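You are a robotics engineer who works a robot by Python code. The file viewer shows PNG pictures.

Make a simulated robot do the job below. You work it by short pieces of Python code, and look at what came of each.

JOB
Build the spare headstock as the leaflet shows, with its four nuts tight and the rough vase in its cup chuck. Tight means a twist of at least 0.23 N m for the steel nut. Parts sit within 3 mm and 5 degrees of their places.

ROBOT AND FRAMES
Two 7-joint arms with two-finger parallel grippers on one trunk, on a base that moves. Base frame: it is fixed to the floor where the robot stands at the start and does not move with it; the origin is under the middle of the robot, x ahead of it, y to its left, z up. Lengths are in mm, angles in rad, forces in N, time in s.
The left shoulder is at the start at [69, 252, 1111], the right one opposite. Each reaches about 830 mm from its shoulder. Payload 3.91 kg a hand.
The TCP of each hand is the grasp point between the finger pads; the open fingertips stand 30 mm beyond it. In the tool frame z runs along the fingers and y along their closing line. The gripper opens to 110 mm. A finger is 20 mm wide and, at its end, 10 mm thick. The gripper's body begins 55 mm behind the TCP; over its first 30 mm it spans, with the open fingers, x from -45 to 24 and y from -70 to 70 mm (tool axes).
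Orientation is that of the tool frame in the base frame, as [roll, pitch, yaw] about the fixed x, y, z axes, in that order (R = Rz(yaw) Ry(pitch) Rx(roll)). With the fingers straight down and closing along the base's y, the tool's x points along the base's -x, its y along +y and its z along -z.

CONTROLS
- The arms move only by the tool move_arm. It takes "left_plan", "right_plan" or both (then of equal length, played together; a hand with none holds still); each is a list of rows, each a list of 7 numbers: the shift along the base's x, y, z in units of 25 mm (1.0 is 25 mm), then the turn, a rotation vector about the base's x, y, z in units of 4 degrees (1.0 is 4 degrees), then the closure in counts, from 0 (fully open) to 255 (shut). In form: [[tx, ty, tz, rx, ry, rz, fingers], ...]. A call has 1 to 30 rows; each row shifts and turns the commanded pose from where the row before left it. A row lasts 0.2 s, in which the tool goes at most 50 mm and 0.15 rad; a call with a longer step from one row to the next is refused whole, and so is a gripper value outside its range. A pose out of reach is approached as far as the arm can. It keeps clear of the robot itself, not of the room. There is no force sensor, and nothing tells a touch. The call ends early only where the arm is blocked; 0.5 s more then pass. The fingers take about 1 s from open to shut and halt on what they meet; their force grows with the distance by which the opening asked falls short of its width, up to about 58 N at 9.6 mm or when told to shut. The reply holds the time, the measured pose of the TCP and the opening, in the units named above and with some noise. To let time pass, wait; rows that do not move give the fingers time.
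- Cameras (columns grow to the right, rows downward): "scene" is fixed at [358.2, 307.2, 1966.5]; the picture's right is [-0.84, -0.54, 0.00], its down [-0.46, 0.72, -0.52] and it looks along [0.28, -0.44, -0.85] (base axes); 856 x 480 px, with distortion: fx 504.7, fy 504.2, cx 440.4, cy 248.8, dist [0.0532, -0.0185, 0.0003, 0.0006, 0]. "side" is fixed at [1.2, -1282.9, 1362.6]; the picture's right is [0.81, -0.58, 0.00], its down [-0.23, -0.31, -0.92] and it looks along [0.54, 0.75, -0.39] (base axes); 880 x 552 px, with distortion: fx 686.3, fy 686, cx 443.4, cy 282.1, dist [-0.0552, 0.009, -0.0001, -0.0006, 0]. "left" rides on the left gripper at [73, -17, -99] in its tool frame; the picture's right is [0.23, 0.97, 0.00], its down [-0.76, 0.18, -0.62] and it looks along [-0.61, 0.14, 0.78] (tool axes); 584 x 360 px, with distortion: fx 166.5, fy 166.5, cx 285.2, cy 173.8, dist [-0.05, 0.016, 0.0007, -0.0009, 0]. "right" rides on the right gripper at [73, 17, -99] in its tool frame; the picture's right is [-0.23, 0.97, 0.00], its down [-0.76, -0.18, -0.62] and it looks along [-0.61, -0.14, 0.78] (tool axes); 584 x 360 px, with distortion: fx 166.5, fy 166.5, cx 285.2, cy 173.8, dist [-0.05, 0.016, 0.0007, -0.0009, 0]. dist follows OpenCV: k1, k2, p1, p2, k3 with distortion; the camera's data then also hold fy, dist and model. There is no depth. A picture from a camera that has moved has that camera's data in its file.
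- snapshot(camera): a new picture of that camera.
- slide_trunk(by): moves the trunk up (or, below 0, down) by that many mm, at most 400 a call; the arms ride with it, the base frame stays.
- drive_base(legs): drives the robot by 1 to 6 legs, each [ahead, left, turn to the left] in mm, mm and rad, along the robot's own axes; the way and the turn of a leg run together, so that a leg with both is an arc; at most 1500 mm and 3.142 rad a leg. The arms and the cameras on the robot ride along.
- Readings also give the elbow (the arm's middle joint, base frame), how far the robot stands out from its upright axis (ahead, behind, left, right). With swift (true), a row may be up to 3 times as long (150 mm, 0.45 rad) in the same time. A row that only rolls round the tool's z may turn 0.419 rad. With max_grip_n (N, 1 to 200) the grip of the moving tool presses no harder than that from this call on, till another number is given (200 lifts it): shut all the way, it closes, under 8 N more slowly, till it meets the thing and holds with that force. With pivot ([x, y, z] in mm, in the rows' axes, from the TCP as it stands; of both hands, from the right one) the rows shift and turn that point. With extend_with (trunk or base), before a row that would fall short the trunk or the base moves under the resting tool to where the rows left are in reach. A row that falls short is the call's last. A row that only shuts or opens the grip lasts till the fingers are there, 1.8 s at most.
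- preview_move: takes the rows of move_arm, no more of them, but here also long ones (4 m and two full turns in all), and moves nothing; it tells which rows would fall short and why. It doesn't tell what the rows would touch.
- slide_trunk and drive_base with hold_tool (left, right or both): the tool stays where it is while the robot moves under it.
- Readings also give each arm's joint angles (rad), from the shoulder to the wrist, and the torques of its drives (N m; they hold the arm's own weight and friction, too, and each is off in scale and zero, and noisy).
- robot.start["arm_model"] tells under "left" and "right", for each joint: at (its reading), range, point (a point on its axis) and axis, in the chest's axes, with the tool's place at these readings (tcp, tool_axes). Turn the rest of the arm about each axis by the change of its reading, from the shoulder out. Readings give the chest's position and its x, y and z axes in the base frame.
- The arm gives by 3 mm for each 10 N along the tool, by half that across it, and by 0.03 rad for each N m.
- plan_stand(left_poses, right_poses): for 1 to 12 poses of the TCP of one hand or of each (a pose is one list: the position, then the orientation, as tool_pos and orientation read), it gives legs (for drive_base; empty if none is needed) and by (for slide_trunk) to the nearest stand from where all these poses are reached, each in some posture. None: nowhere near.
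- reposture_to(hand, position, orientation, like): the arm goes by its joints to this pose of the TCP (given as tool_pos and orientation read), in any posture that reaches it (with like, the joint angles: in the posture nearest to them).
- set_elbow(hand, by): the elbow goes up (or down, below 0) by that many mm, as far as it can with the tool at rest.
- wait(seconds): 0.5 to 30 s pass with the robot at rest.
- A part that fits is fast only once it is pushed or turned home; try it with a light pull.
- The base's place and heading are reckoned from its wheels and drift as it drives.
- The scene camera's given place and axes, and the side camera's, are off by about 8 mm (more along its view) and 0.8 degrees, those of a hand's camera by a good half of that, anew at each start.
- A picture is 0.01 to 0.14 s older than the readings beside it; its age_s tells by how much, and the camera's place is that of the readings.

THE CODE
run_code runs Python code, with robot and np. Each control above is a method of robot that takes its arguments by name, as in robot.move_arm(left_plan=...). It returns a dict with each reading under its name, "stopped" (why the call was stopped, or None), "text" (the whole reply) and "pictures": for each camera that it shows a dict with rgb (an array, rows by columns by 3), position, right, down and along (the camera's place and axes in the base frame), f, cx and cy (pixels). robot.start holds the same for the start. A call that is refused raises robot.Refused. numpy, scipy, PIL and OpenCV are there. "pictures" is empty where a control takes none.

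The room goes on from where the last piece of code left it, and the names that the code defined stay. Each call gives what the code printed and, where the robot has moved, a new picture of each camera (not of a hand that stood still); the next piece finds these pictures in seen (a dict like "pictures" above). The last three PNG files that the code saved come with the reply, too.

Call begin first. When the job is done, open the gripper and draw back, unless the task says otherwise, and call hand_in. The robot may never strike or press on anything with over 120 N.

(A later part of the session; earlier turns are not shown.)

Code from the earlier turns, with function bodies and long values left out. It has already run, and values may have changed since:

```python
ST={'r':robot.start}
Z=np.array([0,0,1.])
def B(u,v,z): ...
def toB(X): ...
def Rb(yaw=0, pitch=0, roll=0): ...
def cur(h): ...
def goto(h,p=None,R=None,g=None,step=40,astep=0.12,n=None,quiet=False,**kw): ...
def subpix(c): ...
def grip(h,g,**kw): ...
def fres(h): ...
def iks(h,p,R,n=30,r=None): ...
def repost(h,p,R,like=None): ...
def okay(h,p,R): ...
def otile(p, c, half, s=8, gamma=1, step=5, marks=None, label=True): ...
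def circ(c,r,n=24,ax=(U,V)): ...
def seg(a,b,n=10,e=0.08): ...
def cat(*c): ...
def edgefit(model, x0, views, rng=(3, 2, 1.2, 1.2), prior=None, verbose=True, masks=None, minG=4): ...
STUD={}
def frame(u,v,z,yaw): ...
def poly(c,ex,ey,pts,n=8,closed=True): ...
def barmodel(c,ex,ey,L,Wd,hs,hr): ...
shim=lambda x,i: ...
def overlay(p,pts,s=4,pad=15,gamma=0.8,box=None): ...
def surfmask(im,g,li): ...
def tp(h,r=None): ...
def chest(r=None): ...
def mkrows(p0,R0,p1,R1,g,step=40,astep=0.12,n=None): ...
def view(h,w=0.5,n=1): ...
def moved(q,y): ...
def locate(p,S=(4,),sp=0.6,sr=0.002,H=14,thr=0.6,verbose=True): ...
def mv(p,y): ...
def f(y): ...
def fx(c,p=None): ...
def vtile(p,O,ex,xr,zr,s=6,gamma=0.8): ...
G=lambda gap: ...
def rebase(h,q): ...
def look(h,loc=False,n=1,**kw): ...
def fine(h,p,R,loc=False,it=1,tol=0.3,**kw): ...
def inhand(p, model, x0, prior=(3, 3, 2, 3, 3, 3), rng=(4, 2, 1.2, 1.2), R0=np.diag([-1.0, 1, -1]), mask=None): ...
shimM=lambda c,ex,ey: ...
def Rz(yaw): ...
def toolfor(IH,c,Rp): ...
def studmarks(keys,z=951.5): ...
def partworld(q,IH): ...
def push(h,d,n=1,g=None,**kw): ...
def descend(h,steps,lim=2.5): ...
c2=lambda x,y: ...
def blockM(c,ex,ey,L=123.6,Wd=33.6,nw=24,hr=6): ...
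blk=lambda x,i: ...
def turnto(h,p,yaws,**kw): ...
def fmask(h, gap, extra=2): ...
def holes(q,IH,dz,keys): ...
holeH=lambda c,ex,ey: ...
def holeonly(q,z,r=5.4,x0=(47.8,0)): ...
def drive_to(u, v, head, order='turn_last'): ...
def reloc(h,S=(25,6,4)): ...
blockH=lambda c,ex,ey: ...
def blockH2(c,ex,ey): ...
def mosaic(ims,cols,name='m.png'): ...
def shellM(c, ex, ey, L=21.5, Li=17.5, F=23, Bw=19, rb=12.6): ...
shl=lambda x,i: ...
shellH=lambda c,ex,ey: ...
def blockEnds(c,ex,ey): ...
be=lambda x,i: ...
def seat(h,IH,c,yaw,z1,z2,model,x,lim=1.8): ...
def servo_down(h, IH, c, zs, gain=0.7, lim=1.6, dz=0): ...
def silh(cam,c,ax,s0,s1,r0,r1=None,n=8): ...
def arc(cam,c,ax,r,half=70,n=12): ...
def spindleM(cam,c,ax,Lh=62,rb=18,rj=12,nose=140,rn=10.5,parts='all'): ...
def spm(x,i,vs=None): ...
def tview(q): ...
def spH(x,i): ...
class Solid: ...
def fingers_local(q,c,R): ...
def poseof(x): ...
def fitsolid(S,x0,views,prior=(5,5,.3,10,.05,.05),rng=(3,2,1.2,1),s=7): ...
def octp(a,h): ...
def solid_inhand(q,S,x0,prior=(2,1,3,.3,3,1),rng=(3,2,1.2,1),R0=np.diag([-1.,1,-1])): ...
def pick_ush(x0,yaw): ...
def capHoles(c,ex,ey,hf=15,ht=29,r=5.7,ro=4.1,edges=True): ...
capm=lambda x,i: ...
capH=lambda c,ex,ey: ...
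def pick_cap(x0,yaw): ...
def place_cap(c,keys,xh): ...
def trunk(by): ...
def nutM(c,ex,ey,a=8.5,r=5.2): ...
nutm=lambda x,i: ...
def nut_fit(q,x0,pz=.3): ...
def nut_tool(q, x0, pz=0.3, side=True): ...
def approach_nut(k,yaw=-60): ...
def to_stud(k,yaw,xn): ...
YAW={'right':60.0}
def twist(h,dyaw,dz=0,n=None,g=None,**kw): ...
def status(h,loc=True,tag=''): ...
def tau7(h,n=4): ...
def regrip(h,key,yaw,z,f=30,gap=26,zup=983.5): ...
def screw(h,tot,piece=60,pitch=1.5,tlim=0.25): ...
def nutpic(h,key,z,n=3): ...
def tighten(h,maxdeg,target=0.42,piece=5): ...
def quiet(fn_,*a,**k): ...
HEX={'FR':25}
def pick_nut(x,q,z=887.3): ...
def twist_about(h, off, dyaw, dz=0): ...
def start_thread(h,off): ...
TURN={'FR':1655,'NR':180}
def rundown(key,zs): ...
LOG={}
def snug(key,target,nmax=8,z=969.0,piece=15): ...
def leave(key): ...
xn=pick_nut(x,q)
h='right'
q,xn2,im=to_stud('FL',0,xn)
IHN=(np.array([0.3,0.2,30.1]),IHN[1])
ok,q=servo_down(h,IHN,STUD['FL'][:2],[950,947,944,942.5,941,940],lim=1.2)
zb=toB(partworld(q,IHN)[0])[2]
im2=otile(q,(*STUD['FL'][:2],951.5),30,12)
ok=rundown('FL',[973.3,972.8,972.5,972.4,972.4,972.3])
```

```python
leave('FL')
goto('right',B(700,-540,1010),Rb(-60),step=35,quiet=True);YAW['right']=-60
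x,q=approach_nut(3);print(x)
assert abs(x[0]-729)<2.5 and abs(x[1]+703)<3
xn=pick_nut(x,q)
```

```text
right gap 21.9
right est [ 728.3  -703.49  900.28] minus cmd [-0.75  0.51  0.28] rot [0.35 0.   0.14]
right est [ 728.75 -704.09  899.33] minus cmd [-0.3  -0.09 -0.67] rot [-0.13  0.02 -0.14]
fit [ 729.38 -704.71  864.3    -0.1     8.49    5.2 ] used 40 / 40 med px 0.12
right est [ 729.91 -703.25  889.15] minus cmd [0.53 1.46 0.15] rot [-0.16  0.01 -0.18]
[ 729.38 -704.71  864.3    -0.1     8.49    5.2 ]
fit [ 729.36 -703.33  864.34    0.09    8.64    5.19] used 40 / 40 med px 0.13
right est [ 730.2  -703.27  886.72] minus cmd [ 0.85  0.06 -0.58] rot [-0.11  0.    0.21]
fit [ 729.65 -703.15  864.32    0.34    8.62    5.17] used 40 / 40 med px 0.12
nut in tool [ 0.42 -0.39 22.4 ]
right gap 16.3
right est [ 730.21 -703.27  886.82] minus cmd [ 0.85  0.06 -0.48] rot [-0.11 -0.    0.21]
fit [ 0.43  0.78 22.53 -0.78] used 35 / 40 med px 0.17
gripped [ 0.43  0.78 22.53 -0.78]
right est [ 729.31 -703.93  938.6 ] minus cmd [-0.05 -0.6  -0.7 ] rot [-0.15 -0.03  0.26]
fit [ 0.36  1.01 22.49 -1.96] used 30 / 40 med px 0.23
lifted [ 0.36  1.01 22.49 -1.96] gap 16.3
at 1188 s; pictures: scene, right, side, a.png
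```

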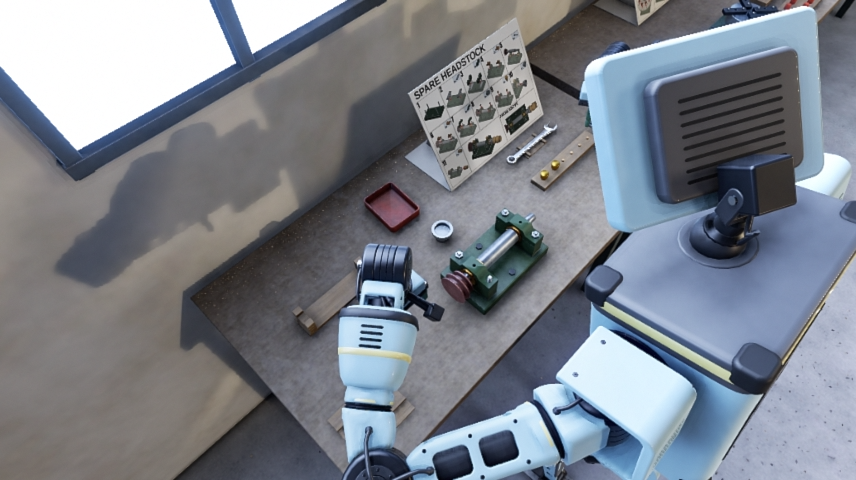

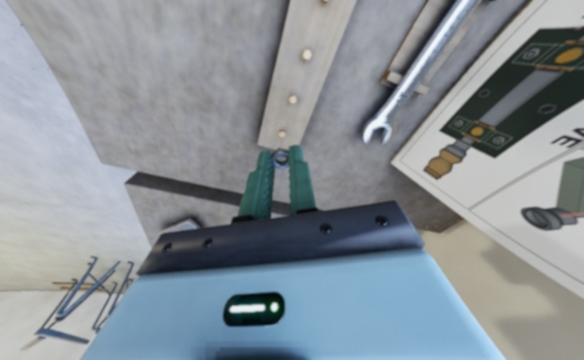

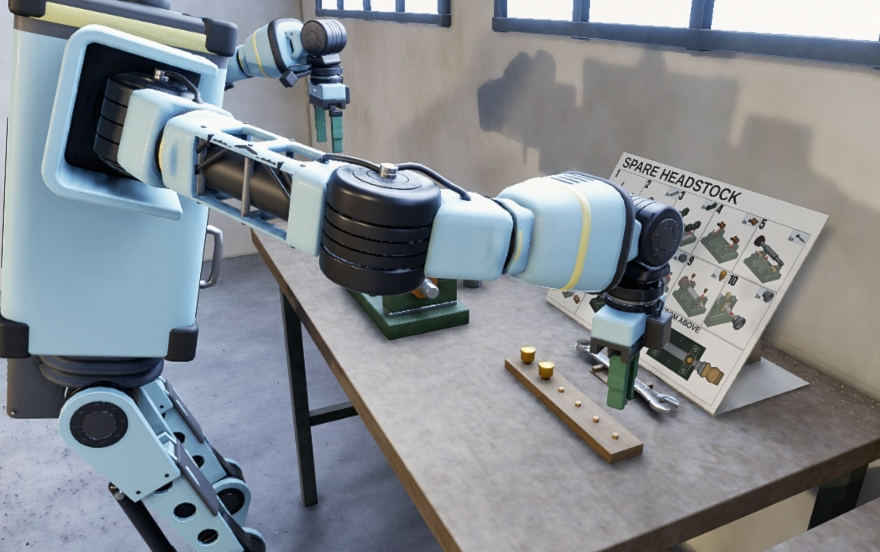

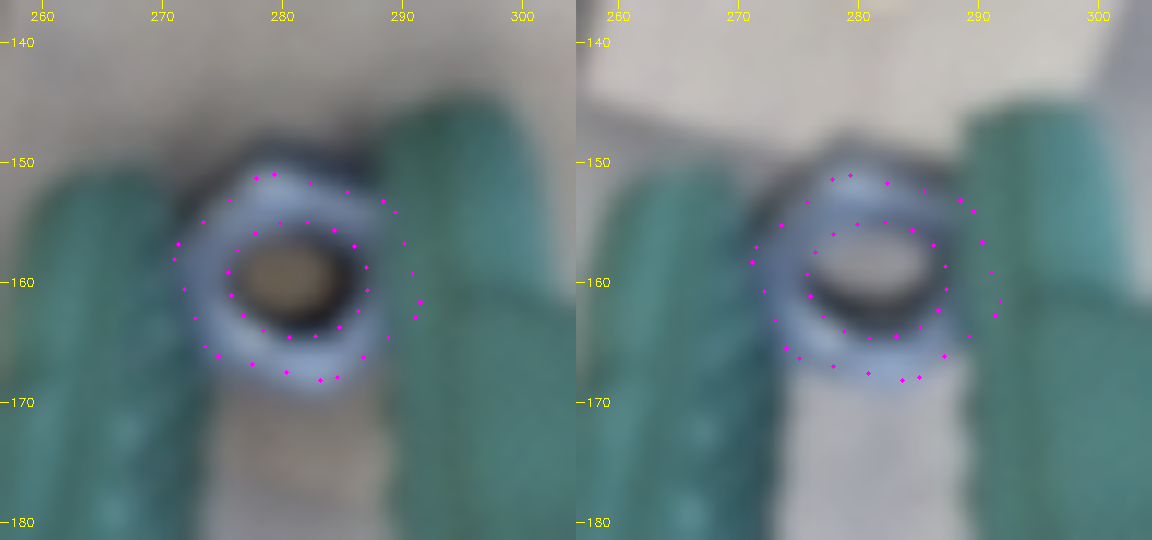

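```python
h='right'
q,xn2,im=to_stud('NL',0,xn);YAW[h]=0;print(xn2,ST['r']['right_joint angles'])
rebase(h,q);goto(h,cur(h)[0],Rb(0),quiet=True)
assert abs(xn2[0]+0.3)<1.3 and abs(xn2[2]-22.7)<1.3
IHN=(np.array([0.1,0.2,30.5]),IHN[1])
ok,q=servo_down(h,IHN,STUD['NL'][:2],[957,954,953,950,947,944,942.5,941,940],lim=1.2)
zb=toB(partworld(q,IHN)[0])[2];print(zb)
im2=otile(q,(*STUD['NL'][:2],951.5),30,12);mosaic([im,im2],2,'a.png');status(h)
if zb<944.2:
    start_thread(h,(0.1,0.1));TURN['NL']=180
```

```text
locate n 118 med px 0.14 shift [ 0.8  -0.9   0.22] rot [-0.04 -0.03  0.02] -> tool [ 600.68 -105.81  992.56]
right est [ 600.68 -105.81  992.56] minus cmd [ 1.   -0.75  0.56] rot [ 0.35 -0.1   0.18]
fit [-0.25  0.03 22.41 -0.83] used 38 / 40 med px 0.34
[-0.25  0.03 22.41 -0.83] [1.613, 0.021, -1.51, 1.665, -1.773, 1.639, -1.518]
part [ 599.79 -106.43  961.12] err [ 0.11 -1.37] lag -0.9
part [ 599.79 -104.95  957.28] err [0.11 0.1 ] lag -0.7
part [ 599.71 -104.99  954.22] err [0.03 0.07] lag -0.4
part [ 599.78 -104.96  952.68] err [0.1 0.1] lag -0.8
part [ 599.82 -104.84  950.56] err [0.14 0.22] lag -0.2
part [ 599.81 -104.87  946.58] err [0.13 0.19] lag -0.6
part [ 599.67 -104.92  944.18] err [-0.01  0.14] lag -0.4
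part [ 599.41 -105.06  942.78] err [-0.27 -0.01] lag -0.2
part [ 599.42 -105.09  942.78] err [-0.26 -0.03] lag 1.6
942.7821520636992
 yaw 0 tool [ 599.48 -105.16  973.26] lag [-1.11 -0.32  1.61] rot [-0.3  -0.09  0.19] gap 16.3 tau567 [-0.11, -0.03, -0.03] q7 -1.524
 yaw -60 tool [ 599.57 -105.28  972.83] lag [ 0.22 -0.12  1.1 ] rot [0.15 0.18 0.08] gap 16.3 tau567 [0.14, -0.38, -0.04] q7 -0.494
 yaw -120 tool [ 598.94 -105.08  972.42] lag [-0.3  -0.03  0.94] rot [ 0.36 -0.13  0.02] gap 16.3 tau567 [-0.11, -0.04, -0.03] q7 0.541
 yaw -180 tool [ 599.13 -104.94  972.66] lag [-0.16 -0.02  1.42] rot [ 0.33 -0.39  0.03] gap 16.3 tau567 [-0.07, 0.12, -0.03] q7 1.593
sank 0.6254606585881675
at 1214 s; pictures: scene, right, side, a.png
```

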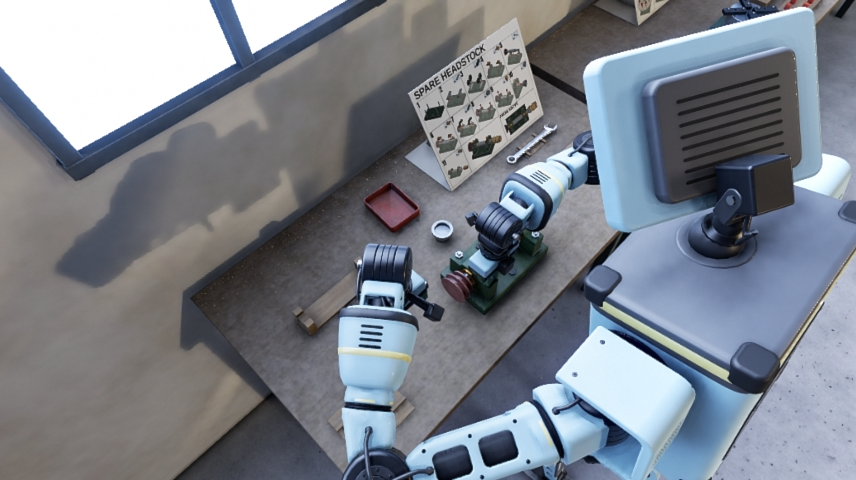

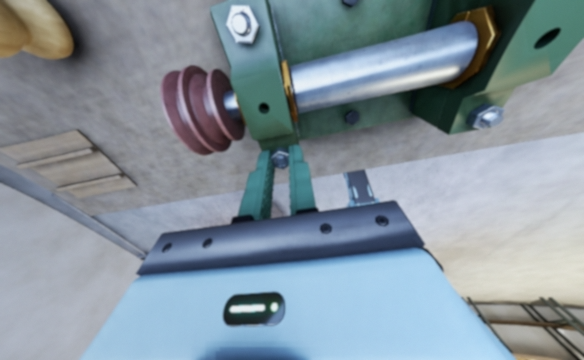

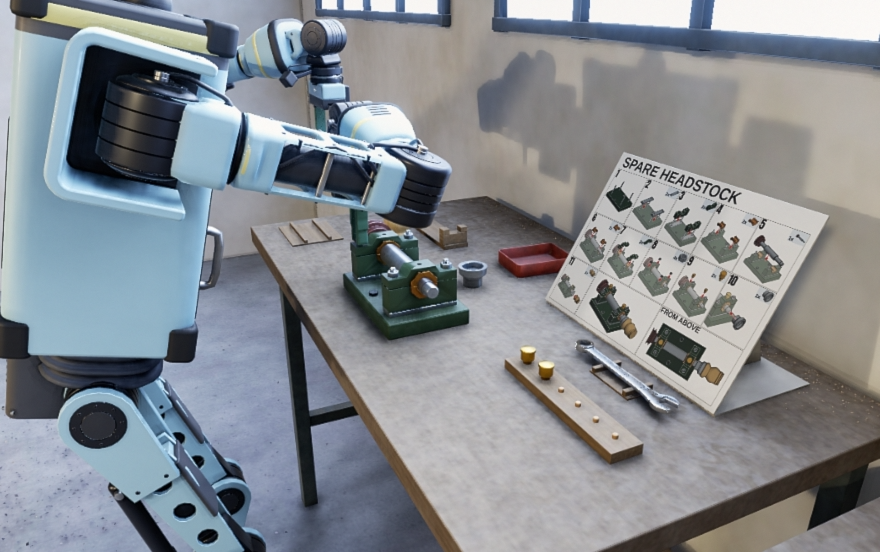

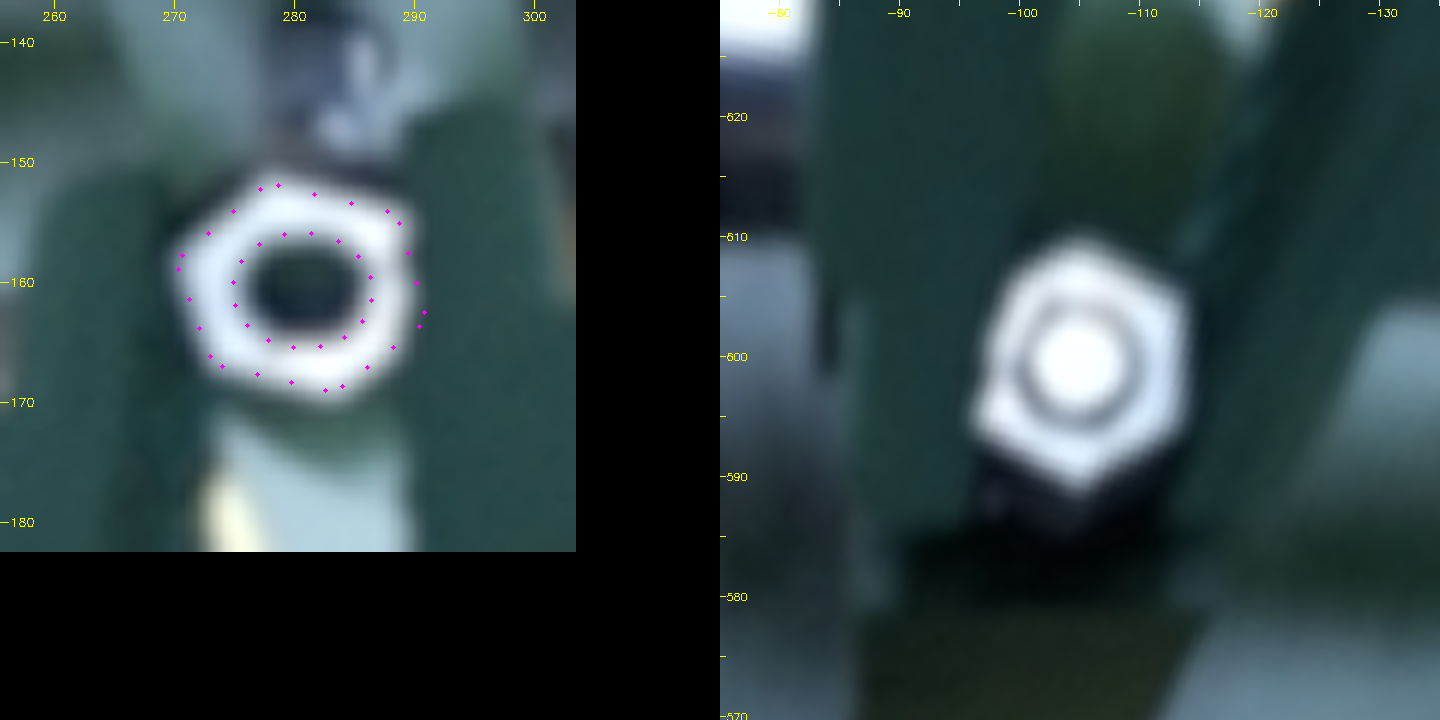

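```python
STUD['NL']=np.array([599.45,-105.05,STUD['NL'][2]])
push('right',Z*1.2)
ok=rundown('NL',[973.3,972.8,972.5,972.4,972.4,972.3])
if ok:
    HEX['NL']=0
    print(snug('NL',0.28,9))
```

```text
at [ 597.88 -105.2   971.6 ] lag [-1.41 -0.28 -0.83] rot [ 0.21 -0.23  0.04] gap 16.3 tau [16.8, -3.0, 6.8, 3.47, 0.07, 0.25, 0.02]
360 z0 973.6 yaw -180 tool [ 599.42 -104.83  973.02] lag [-0.03  0.22  0.47] rot [-0.09  0.31 -0.42] gap 16.1 tau567 [-0.85, 0.09, -0.02] q7 1.587
   elbow [ 580.02 -405.99 1123.4 ]
540 z0 973.0 yaw -180 tool [ 599.66 -104.83  972.39] lag [0.21 0.22 0.34] rot [-0.09  0.18 -0.33] gap 16.1 tau567 [-0.64, -0.31, -0.04] q7 1.59
   elbow [ 580.66 -411.36 1124.9 ]
720 z0 972.4 yaw -180 tool [ 599.88 -104.72  971.88] lag [0.43 0.33 0.13] rot [ 0.03  0.18 -0.5 ] gap 16.3 tau567 [-0.88, -0.05, 0.02] q7 1.587
   elbow [ 578.87 -407.94 1117.8 ]
900 z0 972.7 yaw -180 tool [ 599.89 -104.95  972.26] lag [0.44 0.1  0.61] rot [ 0.06  0.07 -0.22] gap 16.2 tau567 [-0.61, -0.26, -0.01] q7 1.595
   elbow [ 579.78 -411.02 1130.  ]
1080 z0 972.7 yaw -180 tool [ 600.08 -105.02  971.91] lag [0.63 0.03 0.26] rot [ 0.03 -0.21  0.07] gap 16.2 tau567 [-0.51, -0.25, -0.09] q7 1.585
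   elbow [ 579.59 -409.02 1124.2 ]
1260 z0 972.4 yaw -180 tool [ 599.91 -105.18  971.89] lag [ 0.46 -0.13  0.34] rot [ 0.31  0.03 -0.2 ] gap 16.5 tau567 [-0.66, -0.38, 0.02] q7 1.583
   elbow [ 580.46 -407.73 1122.2 ]
1275:0.04 1290:0.09 gap 16.1
1305:0.12 1320:0.10 1335:0.16 1350:0.20 gap 15.8
1365:0.19 1380:0.22 1395:0.24 1410:0.23 gap 16.0
1425:0.30 1440:0.24 1455:0.57
 yaw -15 tool [ 600.15 -105.72  969.04] lag [ 0.7  -0.67  0.23] rot [-0.17 -0.35  0.88] gap 17.6 tau567 [0.12, -0.38, 0.47] q7 -1.26
True
at 1363 s; pictures: scene, right, side
```

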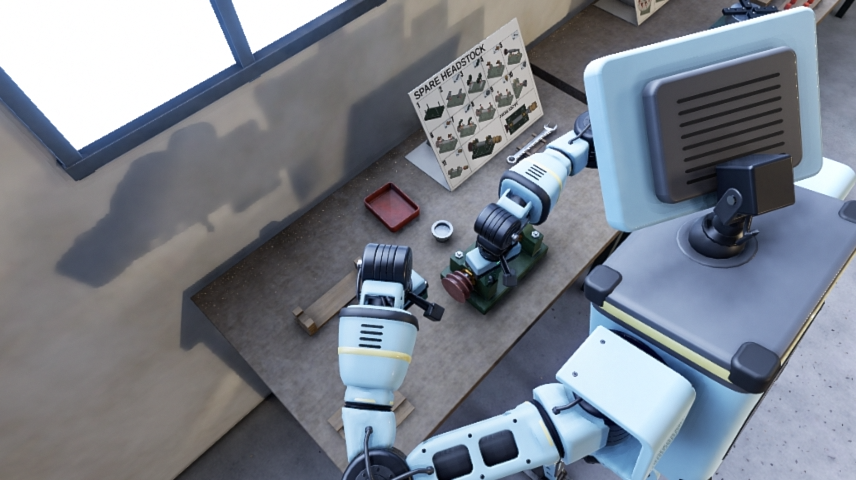

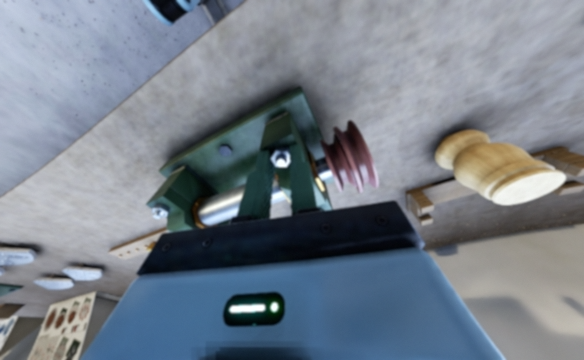

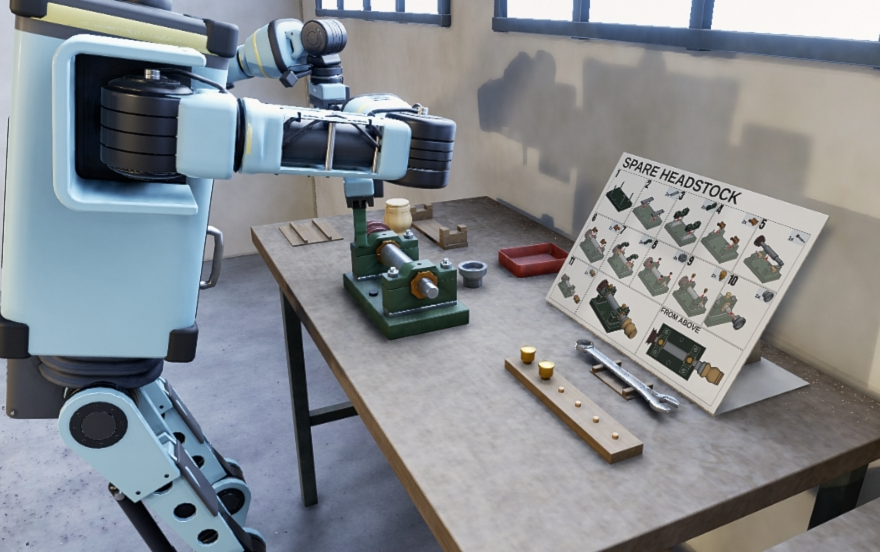

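```python
HEX['NL']=-3
def goto_stud(key):
    y0=HEX[key]%60
    if y0>35: y0-=60
    goto('right',B(*STUD[key][:2],1010),Rb(y0),step=30,quiet=True);YAW['right']=y0
    goto('right',B(*STUD[key][:2],986),step=12,quiet=True)
def hexlook(key):
    q=look('right',True,n=2);c=STUD[key][:2];y0=HEX[key]%60
    if y0>30: y0-=60
    x=edgefit(lambda x,i:nutm(x,i),[*c,944.3,y0,8.6,5.0],[q],prior=[.3,.3,2,10,.1,.1],rng=(2,1.2,1),masks=[fmask('right',q['gap'],1)[0]])
    return x,overlay(q,nutm(x,0)[0],16,14)
leave('NL')
goto_stud('FR');x,im=hexlook('FR');mosaic([im],1,'a.png')
LOG['FR']=[]
print(snug('FR',0.42,3,piece=8))
```

```text
right gap 21.6
locate n 87 med px 0.09 shift [ 0.19  0.18 -0.15] rot [-0.01  0.05  0.05] -> tool [ 694.69 -273.16  986.09]
right est [ 694.69 -273.16  986.09] minus cmd [-0.95  0.69  0.09] rot [ 0.09  0.01 -0.11]
fit [ 695.7  -274.16  944.07   29.22    8.47    5.11] used 34 / 40 med px 0.16
1663:0.48 1671:0.39
 yaw 9 tool [ 696.06 -274.14  968.91] lag [ 0.42 -0.3  -0.02] rot [-0.3  -0.04  0.2 ] gap 17.6 tau567 [0.59, -0.11, 0.21] q7 -2.059
True
at 1380 s; pictures: scene, right, side, a.png
```

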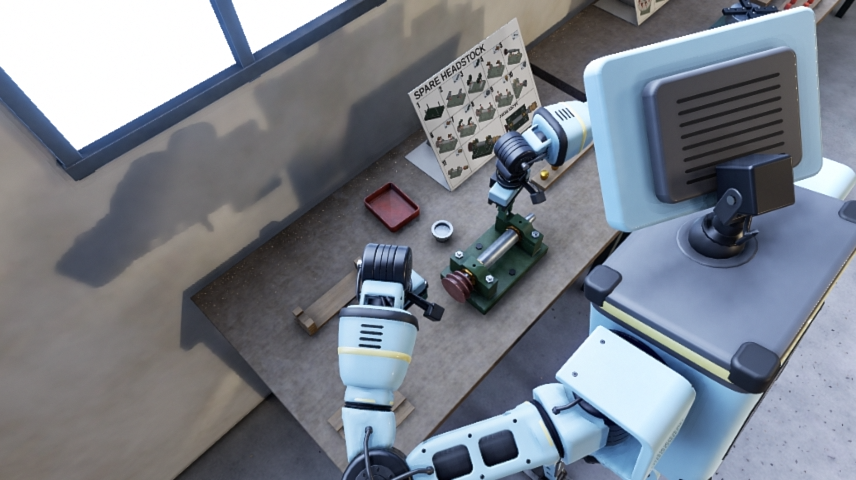

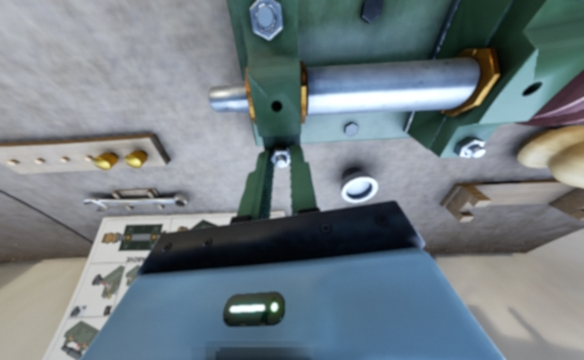

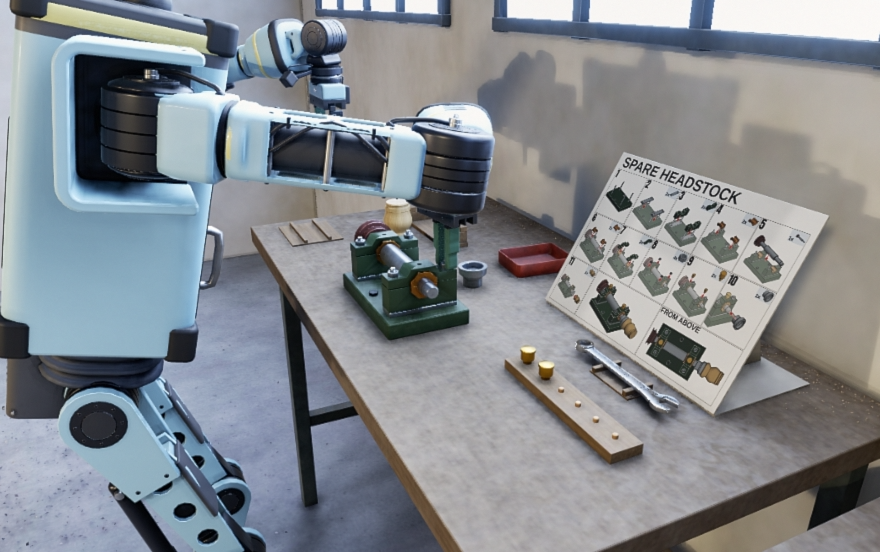

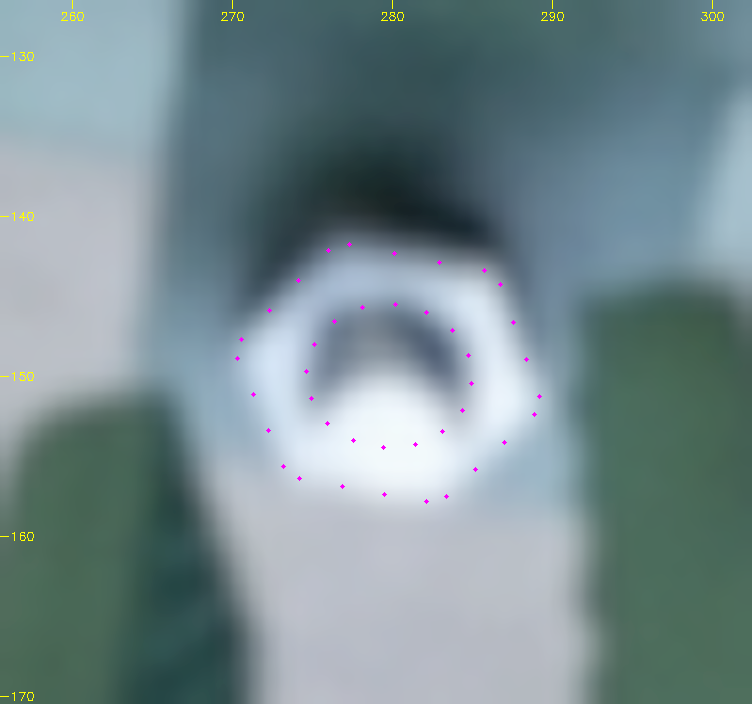

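```python
HEX['FR']=26
ims=[]
leave('FR')
for key in ['FL','NR']:
    goto_stud(key);x,im=hexlook(key);ims.append(im);print(key,'hex was',HEX[key],'seen',x[3])
    LOG[key]=[]
    print(snug(key,0.42,3,piece=8))
    grip('right',G(22));goto('right',B(*STUD[key][:2],986),step=12,quiet=True)
    HEX[key]+=10
    x,im=hexlook(key);ims.append(im);HEX[key]=x[3]
    goto('right',B(*STUD[key][:2],1010),step=12,quiet=True)
mosaic(ims,4,'a.png')
```

```text
right gap 21.6
locate n 32 med px 0.09 shift [ 0.79 -0.68  0.37] rot [-0.05 -0.09 -0.04] -> tool [ 696.11 -103.88  985.66]
right est [ 696.11 -103.88  985.66] minus cmd [ 0.91  0.72 -0.34] rot [-0.2  -0.15 -0.14]
fit [ 695.21 -104.42  944.3    16.24    8.55    5.08] used 31 / 40 med px 0.09
FL hex was 15 seen 16.23576225257935
1613:0.37 1621:0.44 1629:0.49
 yaw -9 tool [ 694.85 -104.95  969.02] lag [-0.35 -0.35  0.12] rot [0.39 0.07 0.7 ] gap 16.1 tau567 [0.13, 0.17, 0.08] q7 -1.688
True
right gap 22.3
locate n 52 med px 0.08 shift [ 0.02 -0.65  1.03] rot [-0.04 -0.   -0.04] -> tool [ 694.97 -104.96  987.12]
right est [ 694.97 -104.96  987.12] minus cmd [-0.23 -0.36  1.12] rot [0.34 0.11 0.17]
fit [ 695.25 -104.56  944.63   -4.53    8.53    5.08] used 33 / 40 med px 0.12
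locate n 116 med px 0.10 shift [ 0.46  0.07 -0.69] rot [-0.08 -0.09 -0.02] -> tool [ 600.1  -274.54  985.16]
right est [ 600.1  -274.54  985.16] minus cmd [ 0.05 -0.09 -0.84] rot [0.35 0.29 0.4 ]
fit [ 599.97 -274.47  945.15    2.67    8.68    5.12] used 32 / 40 med px 0.08
NR hex was 0 seen 2.672077599851618
1448:0.61
 yaw -8 tool [ 599.41 -274.59  969.51] lag [-0.64 -0.14  0.54] rot [-0.06 -0.18  1.06] gap 16.5 tau567 [0.08, 0.14, 0.53] q7 -1.494
True
right gap 22.0
locate n 88 med px 0.11 shift [ 0.66 -0.29  0.11] rot [-0.02 -0.02  0.01] -> tool [ 599.31 -274.69  986.98]
right est [ 599.31 -274.69  986.98] minus cmd [-0.74 -0.24  0.98] rot [-0.04 -0.14 -0.02]
fit [ 600.06 -274.3   945.12    0.62    8.66    5.05] used 31 / 40 med px 0.11
at 1416 s; pictures: scene, right, side, a.png
```

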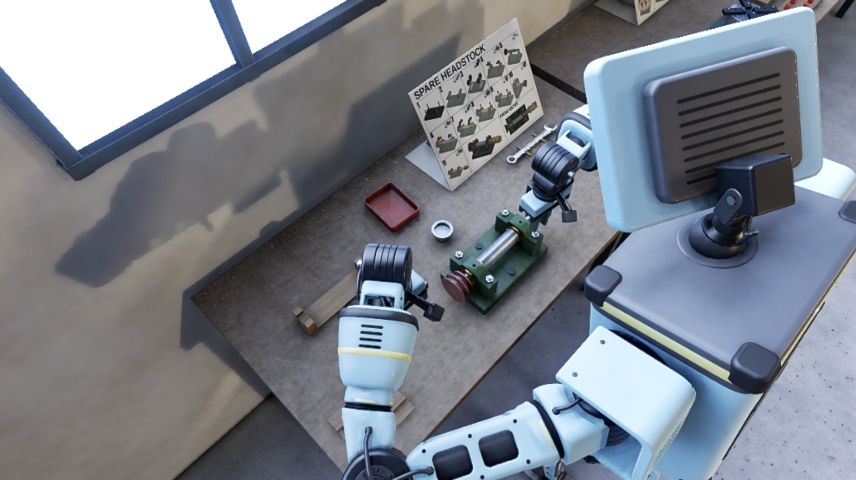

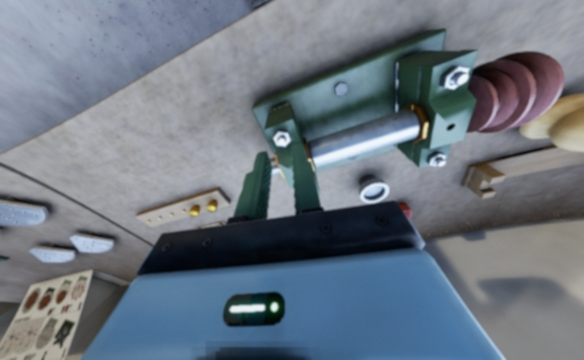

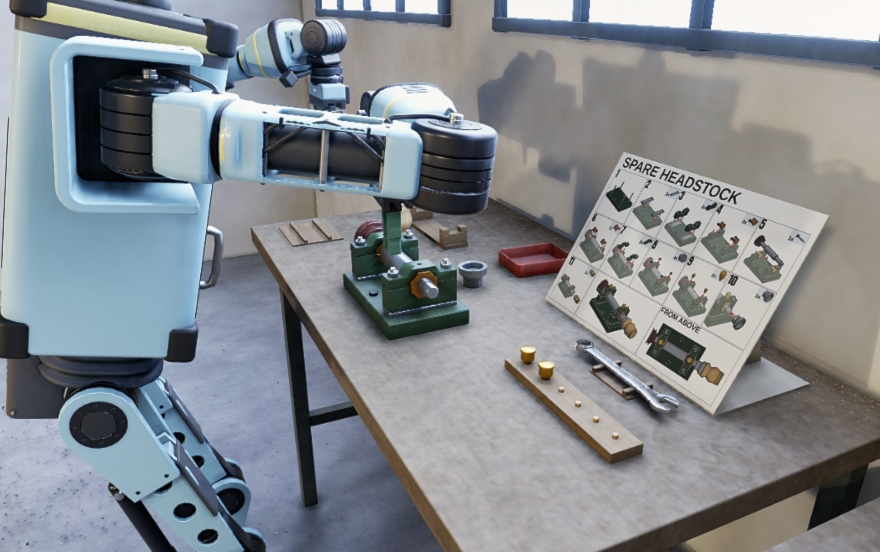

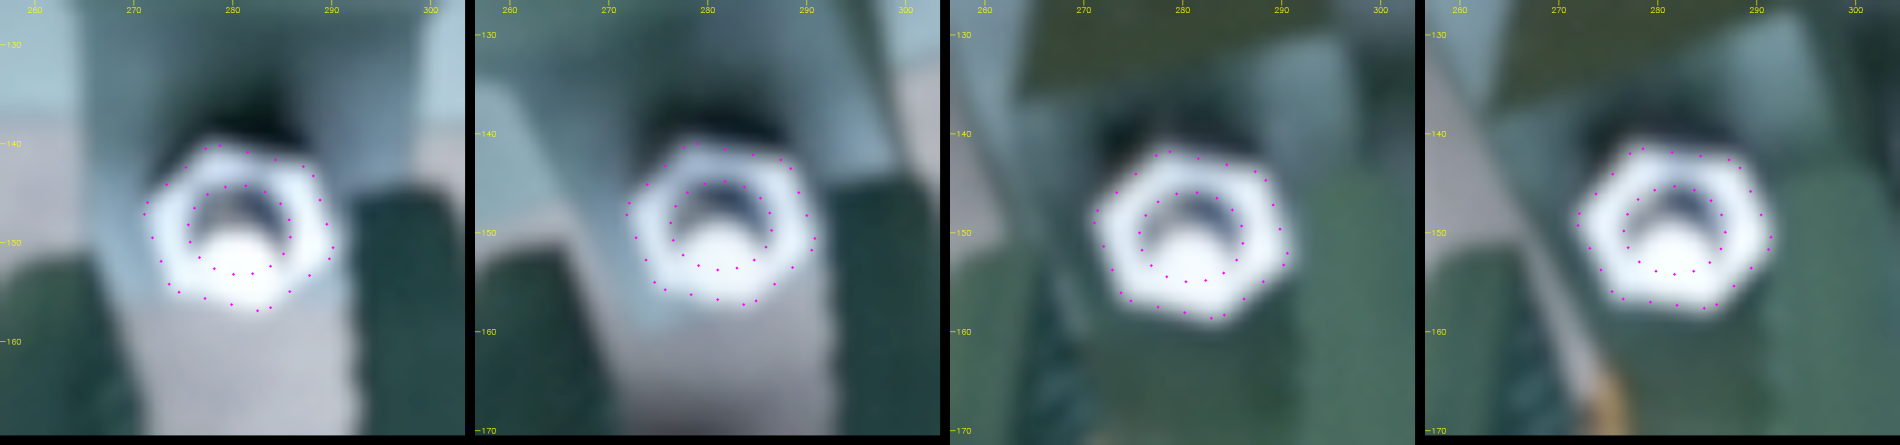

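```python
def finaltest(key,maxsteps=6,piece=6):
    h='right'
    goto_stud(key);x,im=hexlook(key);HEX[key]=round(x[3]);y0=HEX[key]%60
    if y0>35: y0-=60
    quiet(regrip,h,key,y0,968.8,f=200,gap=22,zup=979)
    for i in range(maxsteps):
        if YAW[h]-piece<-37: break
        r=twist(h,-piece,n=2);t=[r['right_joint torques'][6]]+[tau7(h,1) for j in range(3)]
        print(key,'yaw',YAW[h],'tau',t,'gap',ST['r']['right_finger_gap'])
        if np.mean(t[1:])>0.42 or ST['r']['right_finger_gap']>17.0: break
    grip(h,G(22));goto(h,B(*STUD[key][:2],986),step=12,quiet=True)
    HEX[key]=YAW[h]+6;x2,im2=hexlook(key);HEX[key]=x2[3]
    print(key,'hex',x[3],'->',x2[3],'z',x2[2]);goto(h,B(*STUD[key][:2],1010),step=12,quiet=True);return im,im2
ims=finaltest('FL');mosaic(list(ims),2,'a.png')
```

```text
locate n 41 med px 0.11 shift [ 0.79 -0.62  0.37] rot [-0.14 -0.02 -0.13] -> tool [ 695.1  -105.13  987.66]
right est [ 695.1  -105.13  987.66] minus cmd [-0.1  -0.53  1.66] rot [-0.05 -0.04 -0.08]
fit [ 695.3  -104.39  944.96   -3.76    8.55    5.08] used 29 / 40 med px 0.12
FL yaw -10.0 tau [0.74, np.float64(0.39), np.float64(0.36), np.float64(0.28)] gap 16.3
FL yaw -16.0 tau [0.8, np.float64(0.42), np.float64(0.23), np.float64(0.18)] gap 16.1
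FL yaw -22.0 tau [0.81, np.float64(0.43), np.float64(0.51), np.float64(0.29)] gap 16.2
FL yaw -28.0 tau [0.67, np.float64(0.41), np.float64(0.3), np.float64(0.27)] gap 16.9
FL yaw -34.0 tau [0.6, np.float64(0.43), np.float64(0.2), np.float64(0.12)] gap 17.4
right gap 22.5
locate n 80 med px 0.09 shift [ 0.52 -1.05  0.22] rot [-0.03 -0.03 -0.  ] -> tool [ 695.04 -104.59  986.15]
right est [ 695.04 -104.59  986.15] minus cmd [-0.16  0.01  0.15] rot [0.2  0.11 0.12]
fit [ 695.41 -104.49  944.55  -21.1     8.55    5.04] used 32 / 40 med px 0.15
FL hex -3.757074003428446 -> -21.10490407835494 z 944.5473414292045
at 1440 s; pictures: scene, right, side, a.png
```

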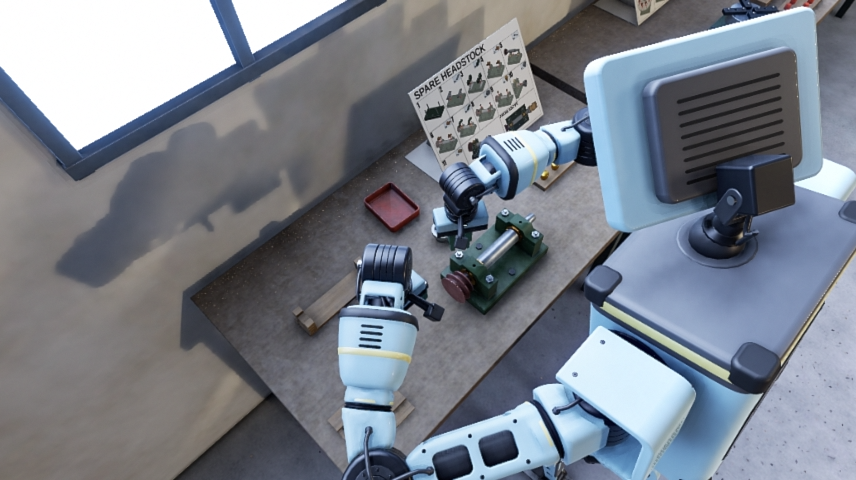

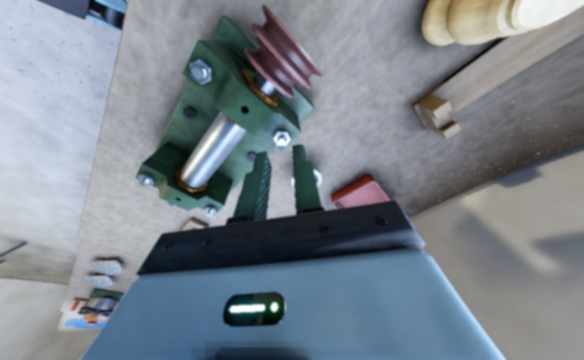

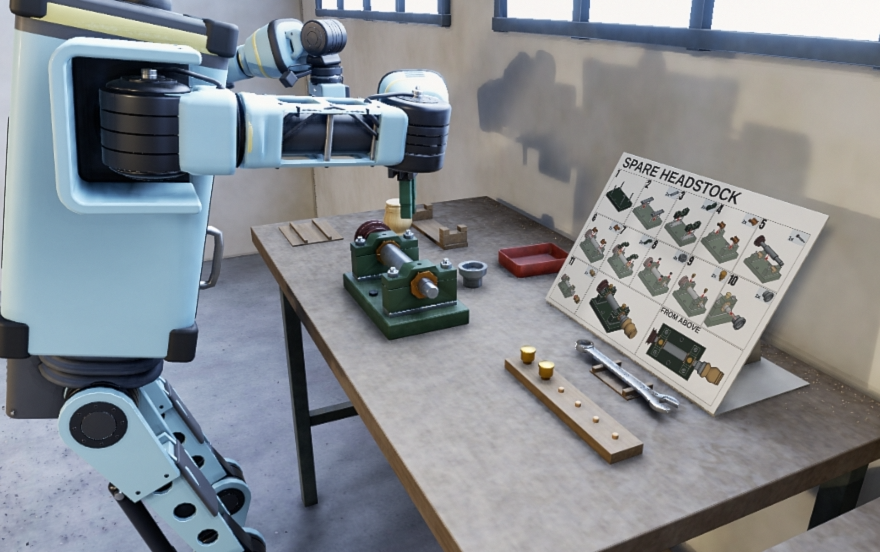

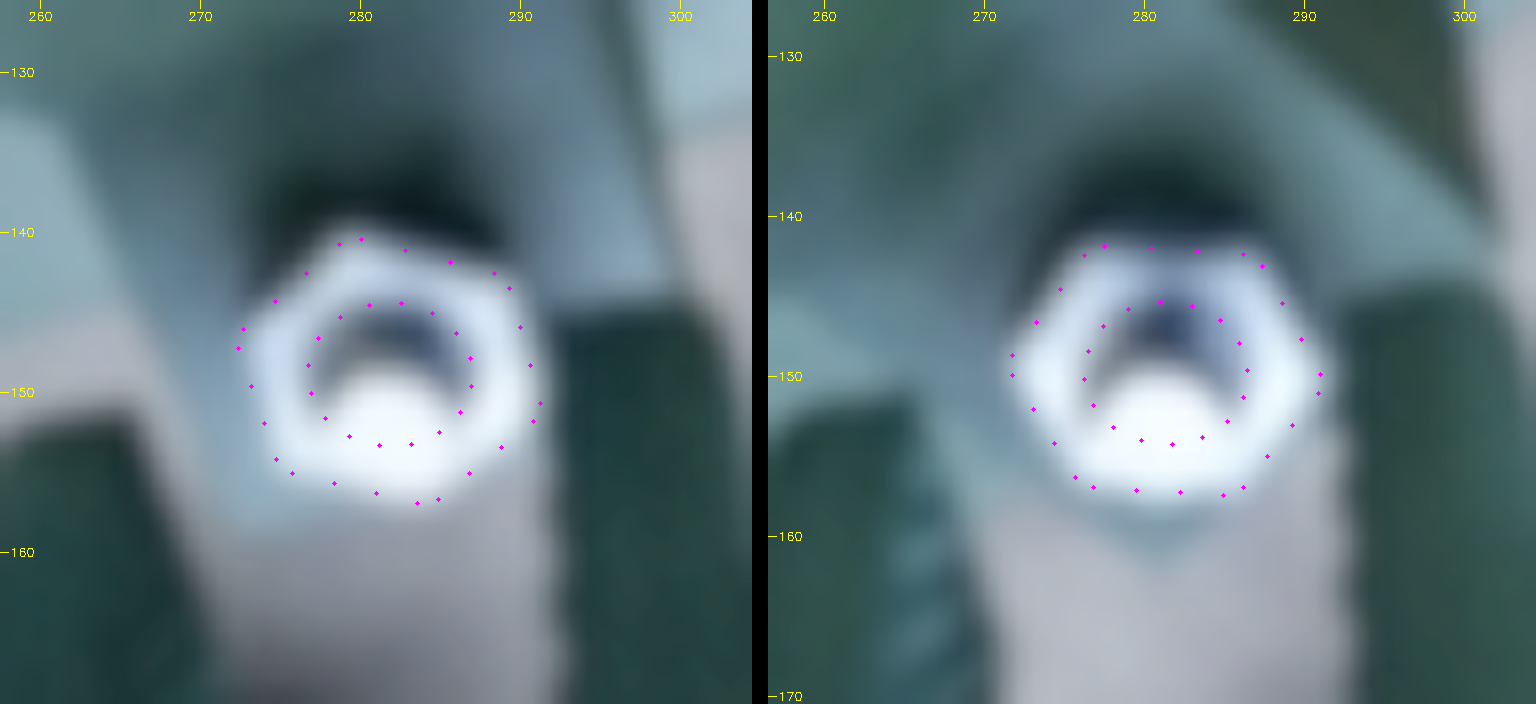

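```python
ims=[]
for key in ['NL','FR','NR']:
    ims+=list(finaltest(key,maxsteps=2,piece=5))
mosaic(ims,3,'a.png')
```

```text
locate n 117 med px 0.14 shift [ 0.08 -0.89 -0.18] rot [-0.05  0.04  0.01] -> tool [ 600.17 -104.48  986.66]
right est [ 600.17 -104.48  986.66] minus cmd [0.72 0.57 0.66] rot [-0.36  0.16  0.18]
fit [ 599.43 -104.94  945.73   -0.3     8.7     5.08] used 33 / 40 med px 0.12
NL yaw -5 tau [0.81, np.float64(0.71), np.float64(0.74), np.float64(0.69)] gap 16.2
right gap 22.3
locate n 118 med px 0.12 shift [ 0.82 -0.53 -0.06] rot [-0.01 -0.04  0.01] -> tool [ 599.32 -104.87  984.72]
right est [ 599.32 -104.87  984.72] minus cmd [-0.13  0.18 -1.28] rot [ 0.13  0.03 -0.04]
fit [ 599.42 -104.9   945.53    0.83    8.73    5.16] used 32 / 40 med px 0.10
NL hex -0.3024474012493726 -> 0.8262082582013349 z 945.5286928646988
locate n 88 med px 0.08 shift [ 0.34 -0.13  0.12] rot [-0.   -0.02 -0.02] -> tool [ 695.   -273.33  985.08]
right est [ 695.   -273.33  985.08] minus cmd [-0.65  0.51 -0.92] rot [ 0.01  0.12 -0.28]
fit [ 695.73 -274.11  944.26   26.07    8.43    5.05] used 34 / 40 med px 0.12
FR yaw 21 tau [0.69, np.float64(0.44), np.float64(0.37), np.float64(0.21)] gap 16.0
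FR yaw 16 tau [0.71, np.float64(0.56), np.float64(0.36), np.float64(0.33)] gap 16.5
right gap 21.4
locate n 88 med px 0.08 shift [ 0.53 -0.16  0.43] rot [-0.06 -0.04 -0.04] -> tool [ 696.08 -273.33  985.27]
right est [ 696.08 -273.33  985.27] minus cmd [ 0.43  0.52 -0.73] rot [-0.14 -0.26 -0.08]
fit [ 695.69 -274.04  944.26   22.13    8.49    5.04] used 33 / 40 med px 0.13
FR hex 26.073060135291428 -> 22.129388495774 z 944.2590398467524
locate n 113 med px 0.09 shift [ 0.77 -0.16 -0.28] rot [ 0.02 -0.1   0.02] -> tool [ 599.74 -274.15  984.62]
right est [ 599.74 -274.15  984.62] minus cmd [-0.31  0.3  -1.38] rot [ 0.01 -0.26  0.04]
fit [ 599.99 -274.45  945.17    1.9     8.66    5.09] used 31 / 40 med px 0.04
NR yaw -3.0 tau [0.68, np.float64(0.55), np.float64(0.64), np.float64(0.51)] gap 16.2
right gap 22.2
locate n 104 med px 0.10 shift [ 0.64 -0.63 -0.08] rot [-0.03 -0.11  0.08] -> tool [ 599.8  -275.19  986.23]
right est [ 599.8  -275.19  986.23] minus cmd [-0.25 -0.74  0.23] rot [ 0.08 -0.14 -0.  ]
fit [ 599.99 -274.39  944.73    2.07    8.66    5.11] used 31 / 40 med px 0.06
NR hex 1.9014720267387126 -> 2.0713761302131424 z 944.7291242259602
at 1482 s; pictures: scene, right, side, a.png
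```

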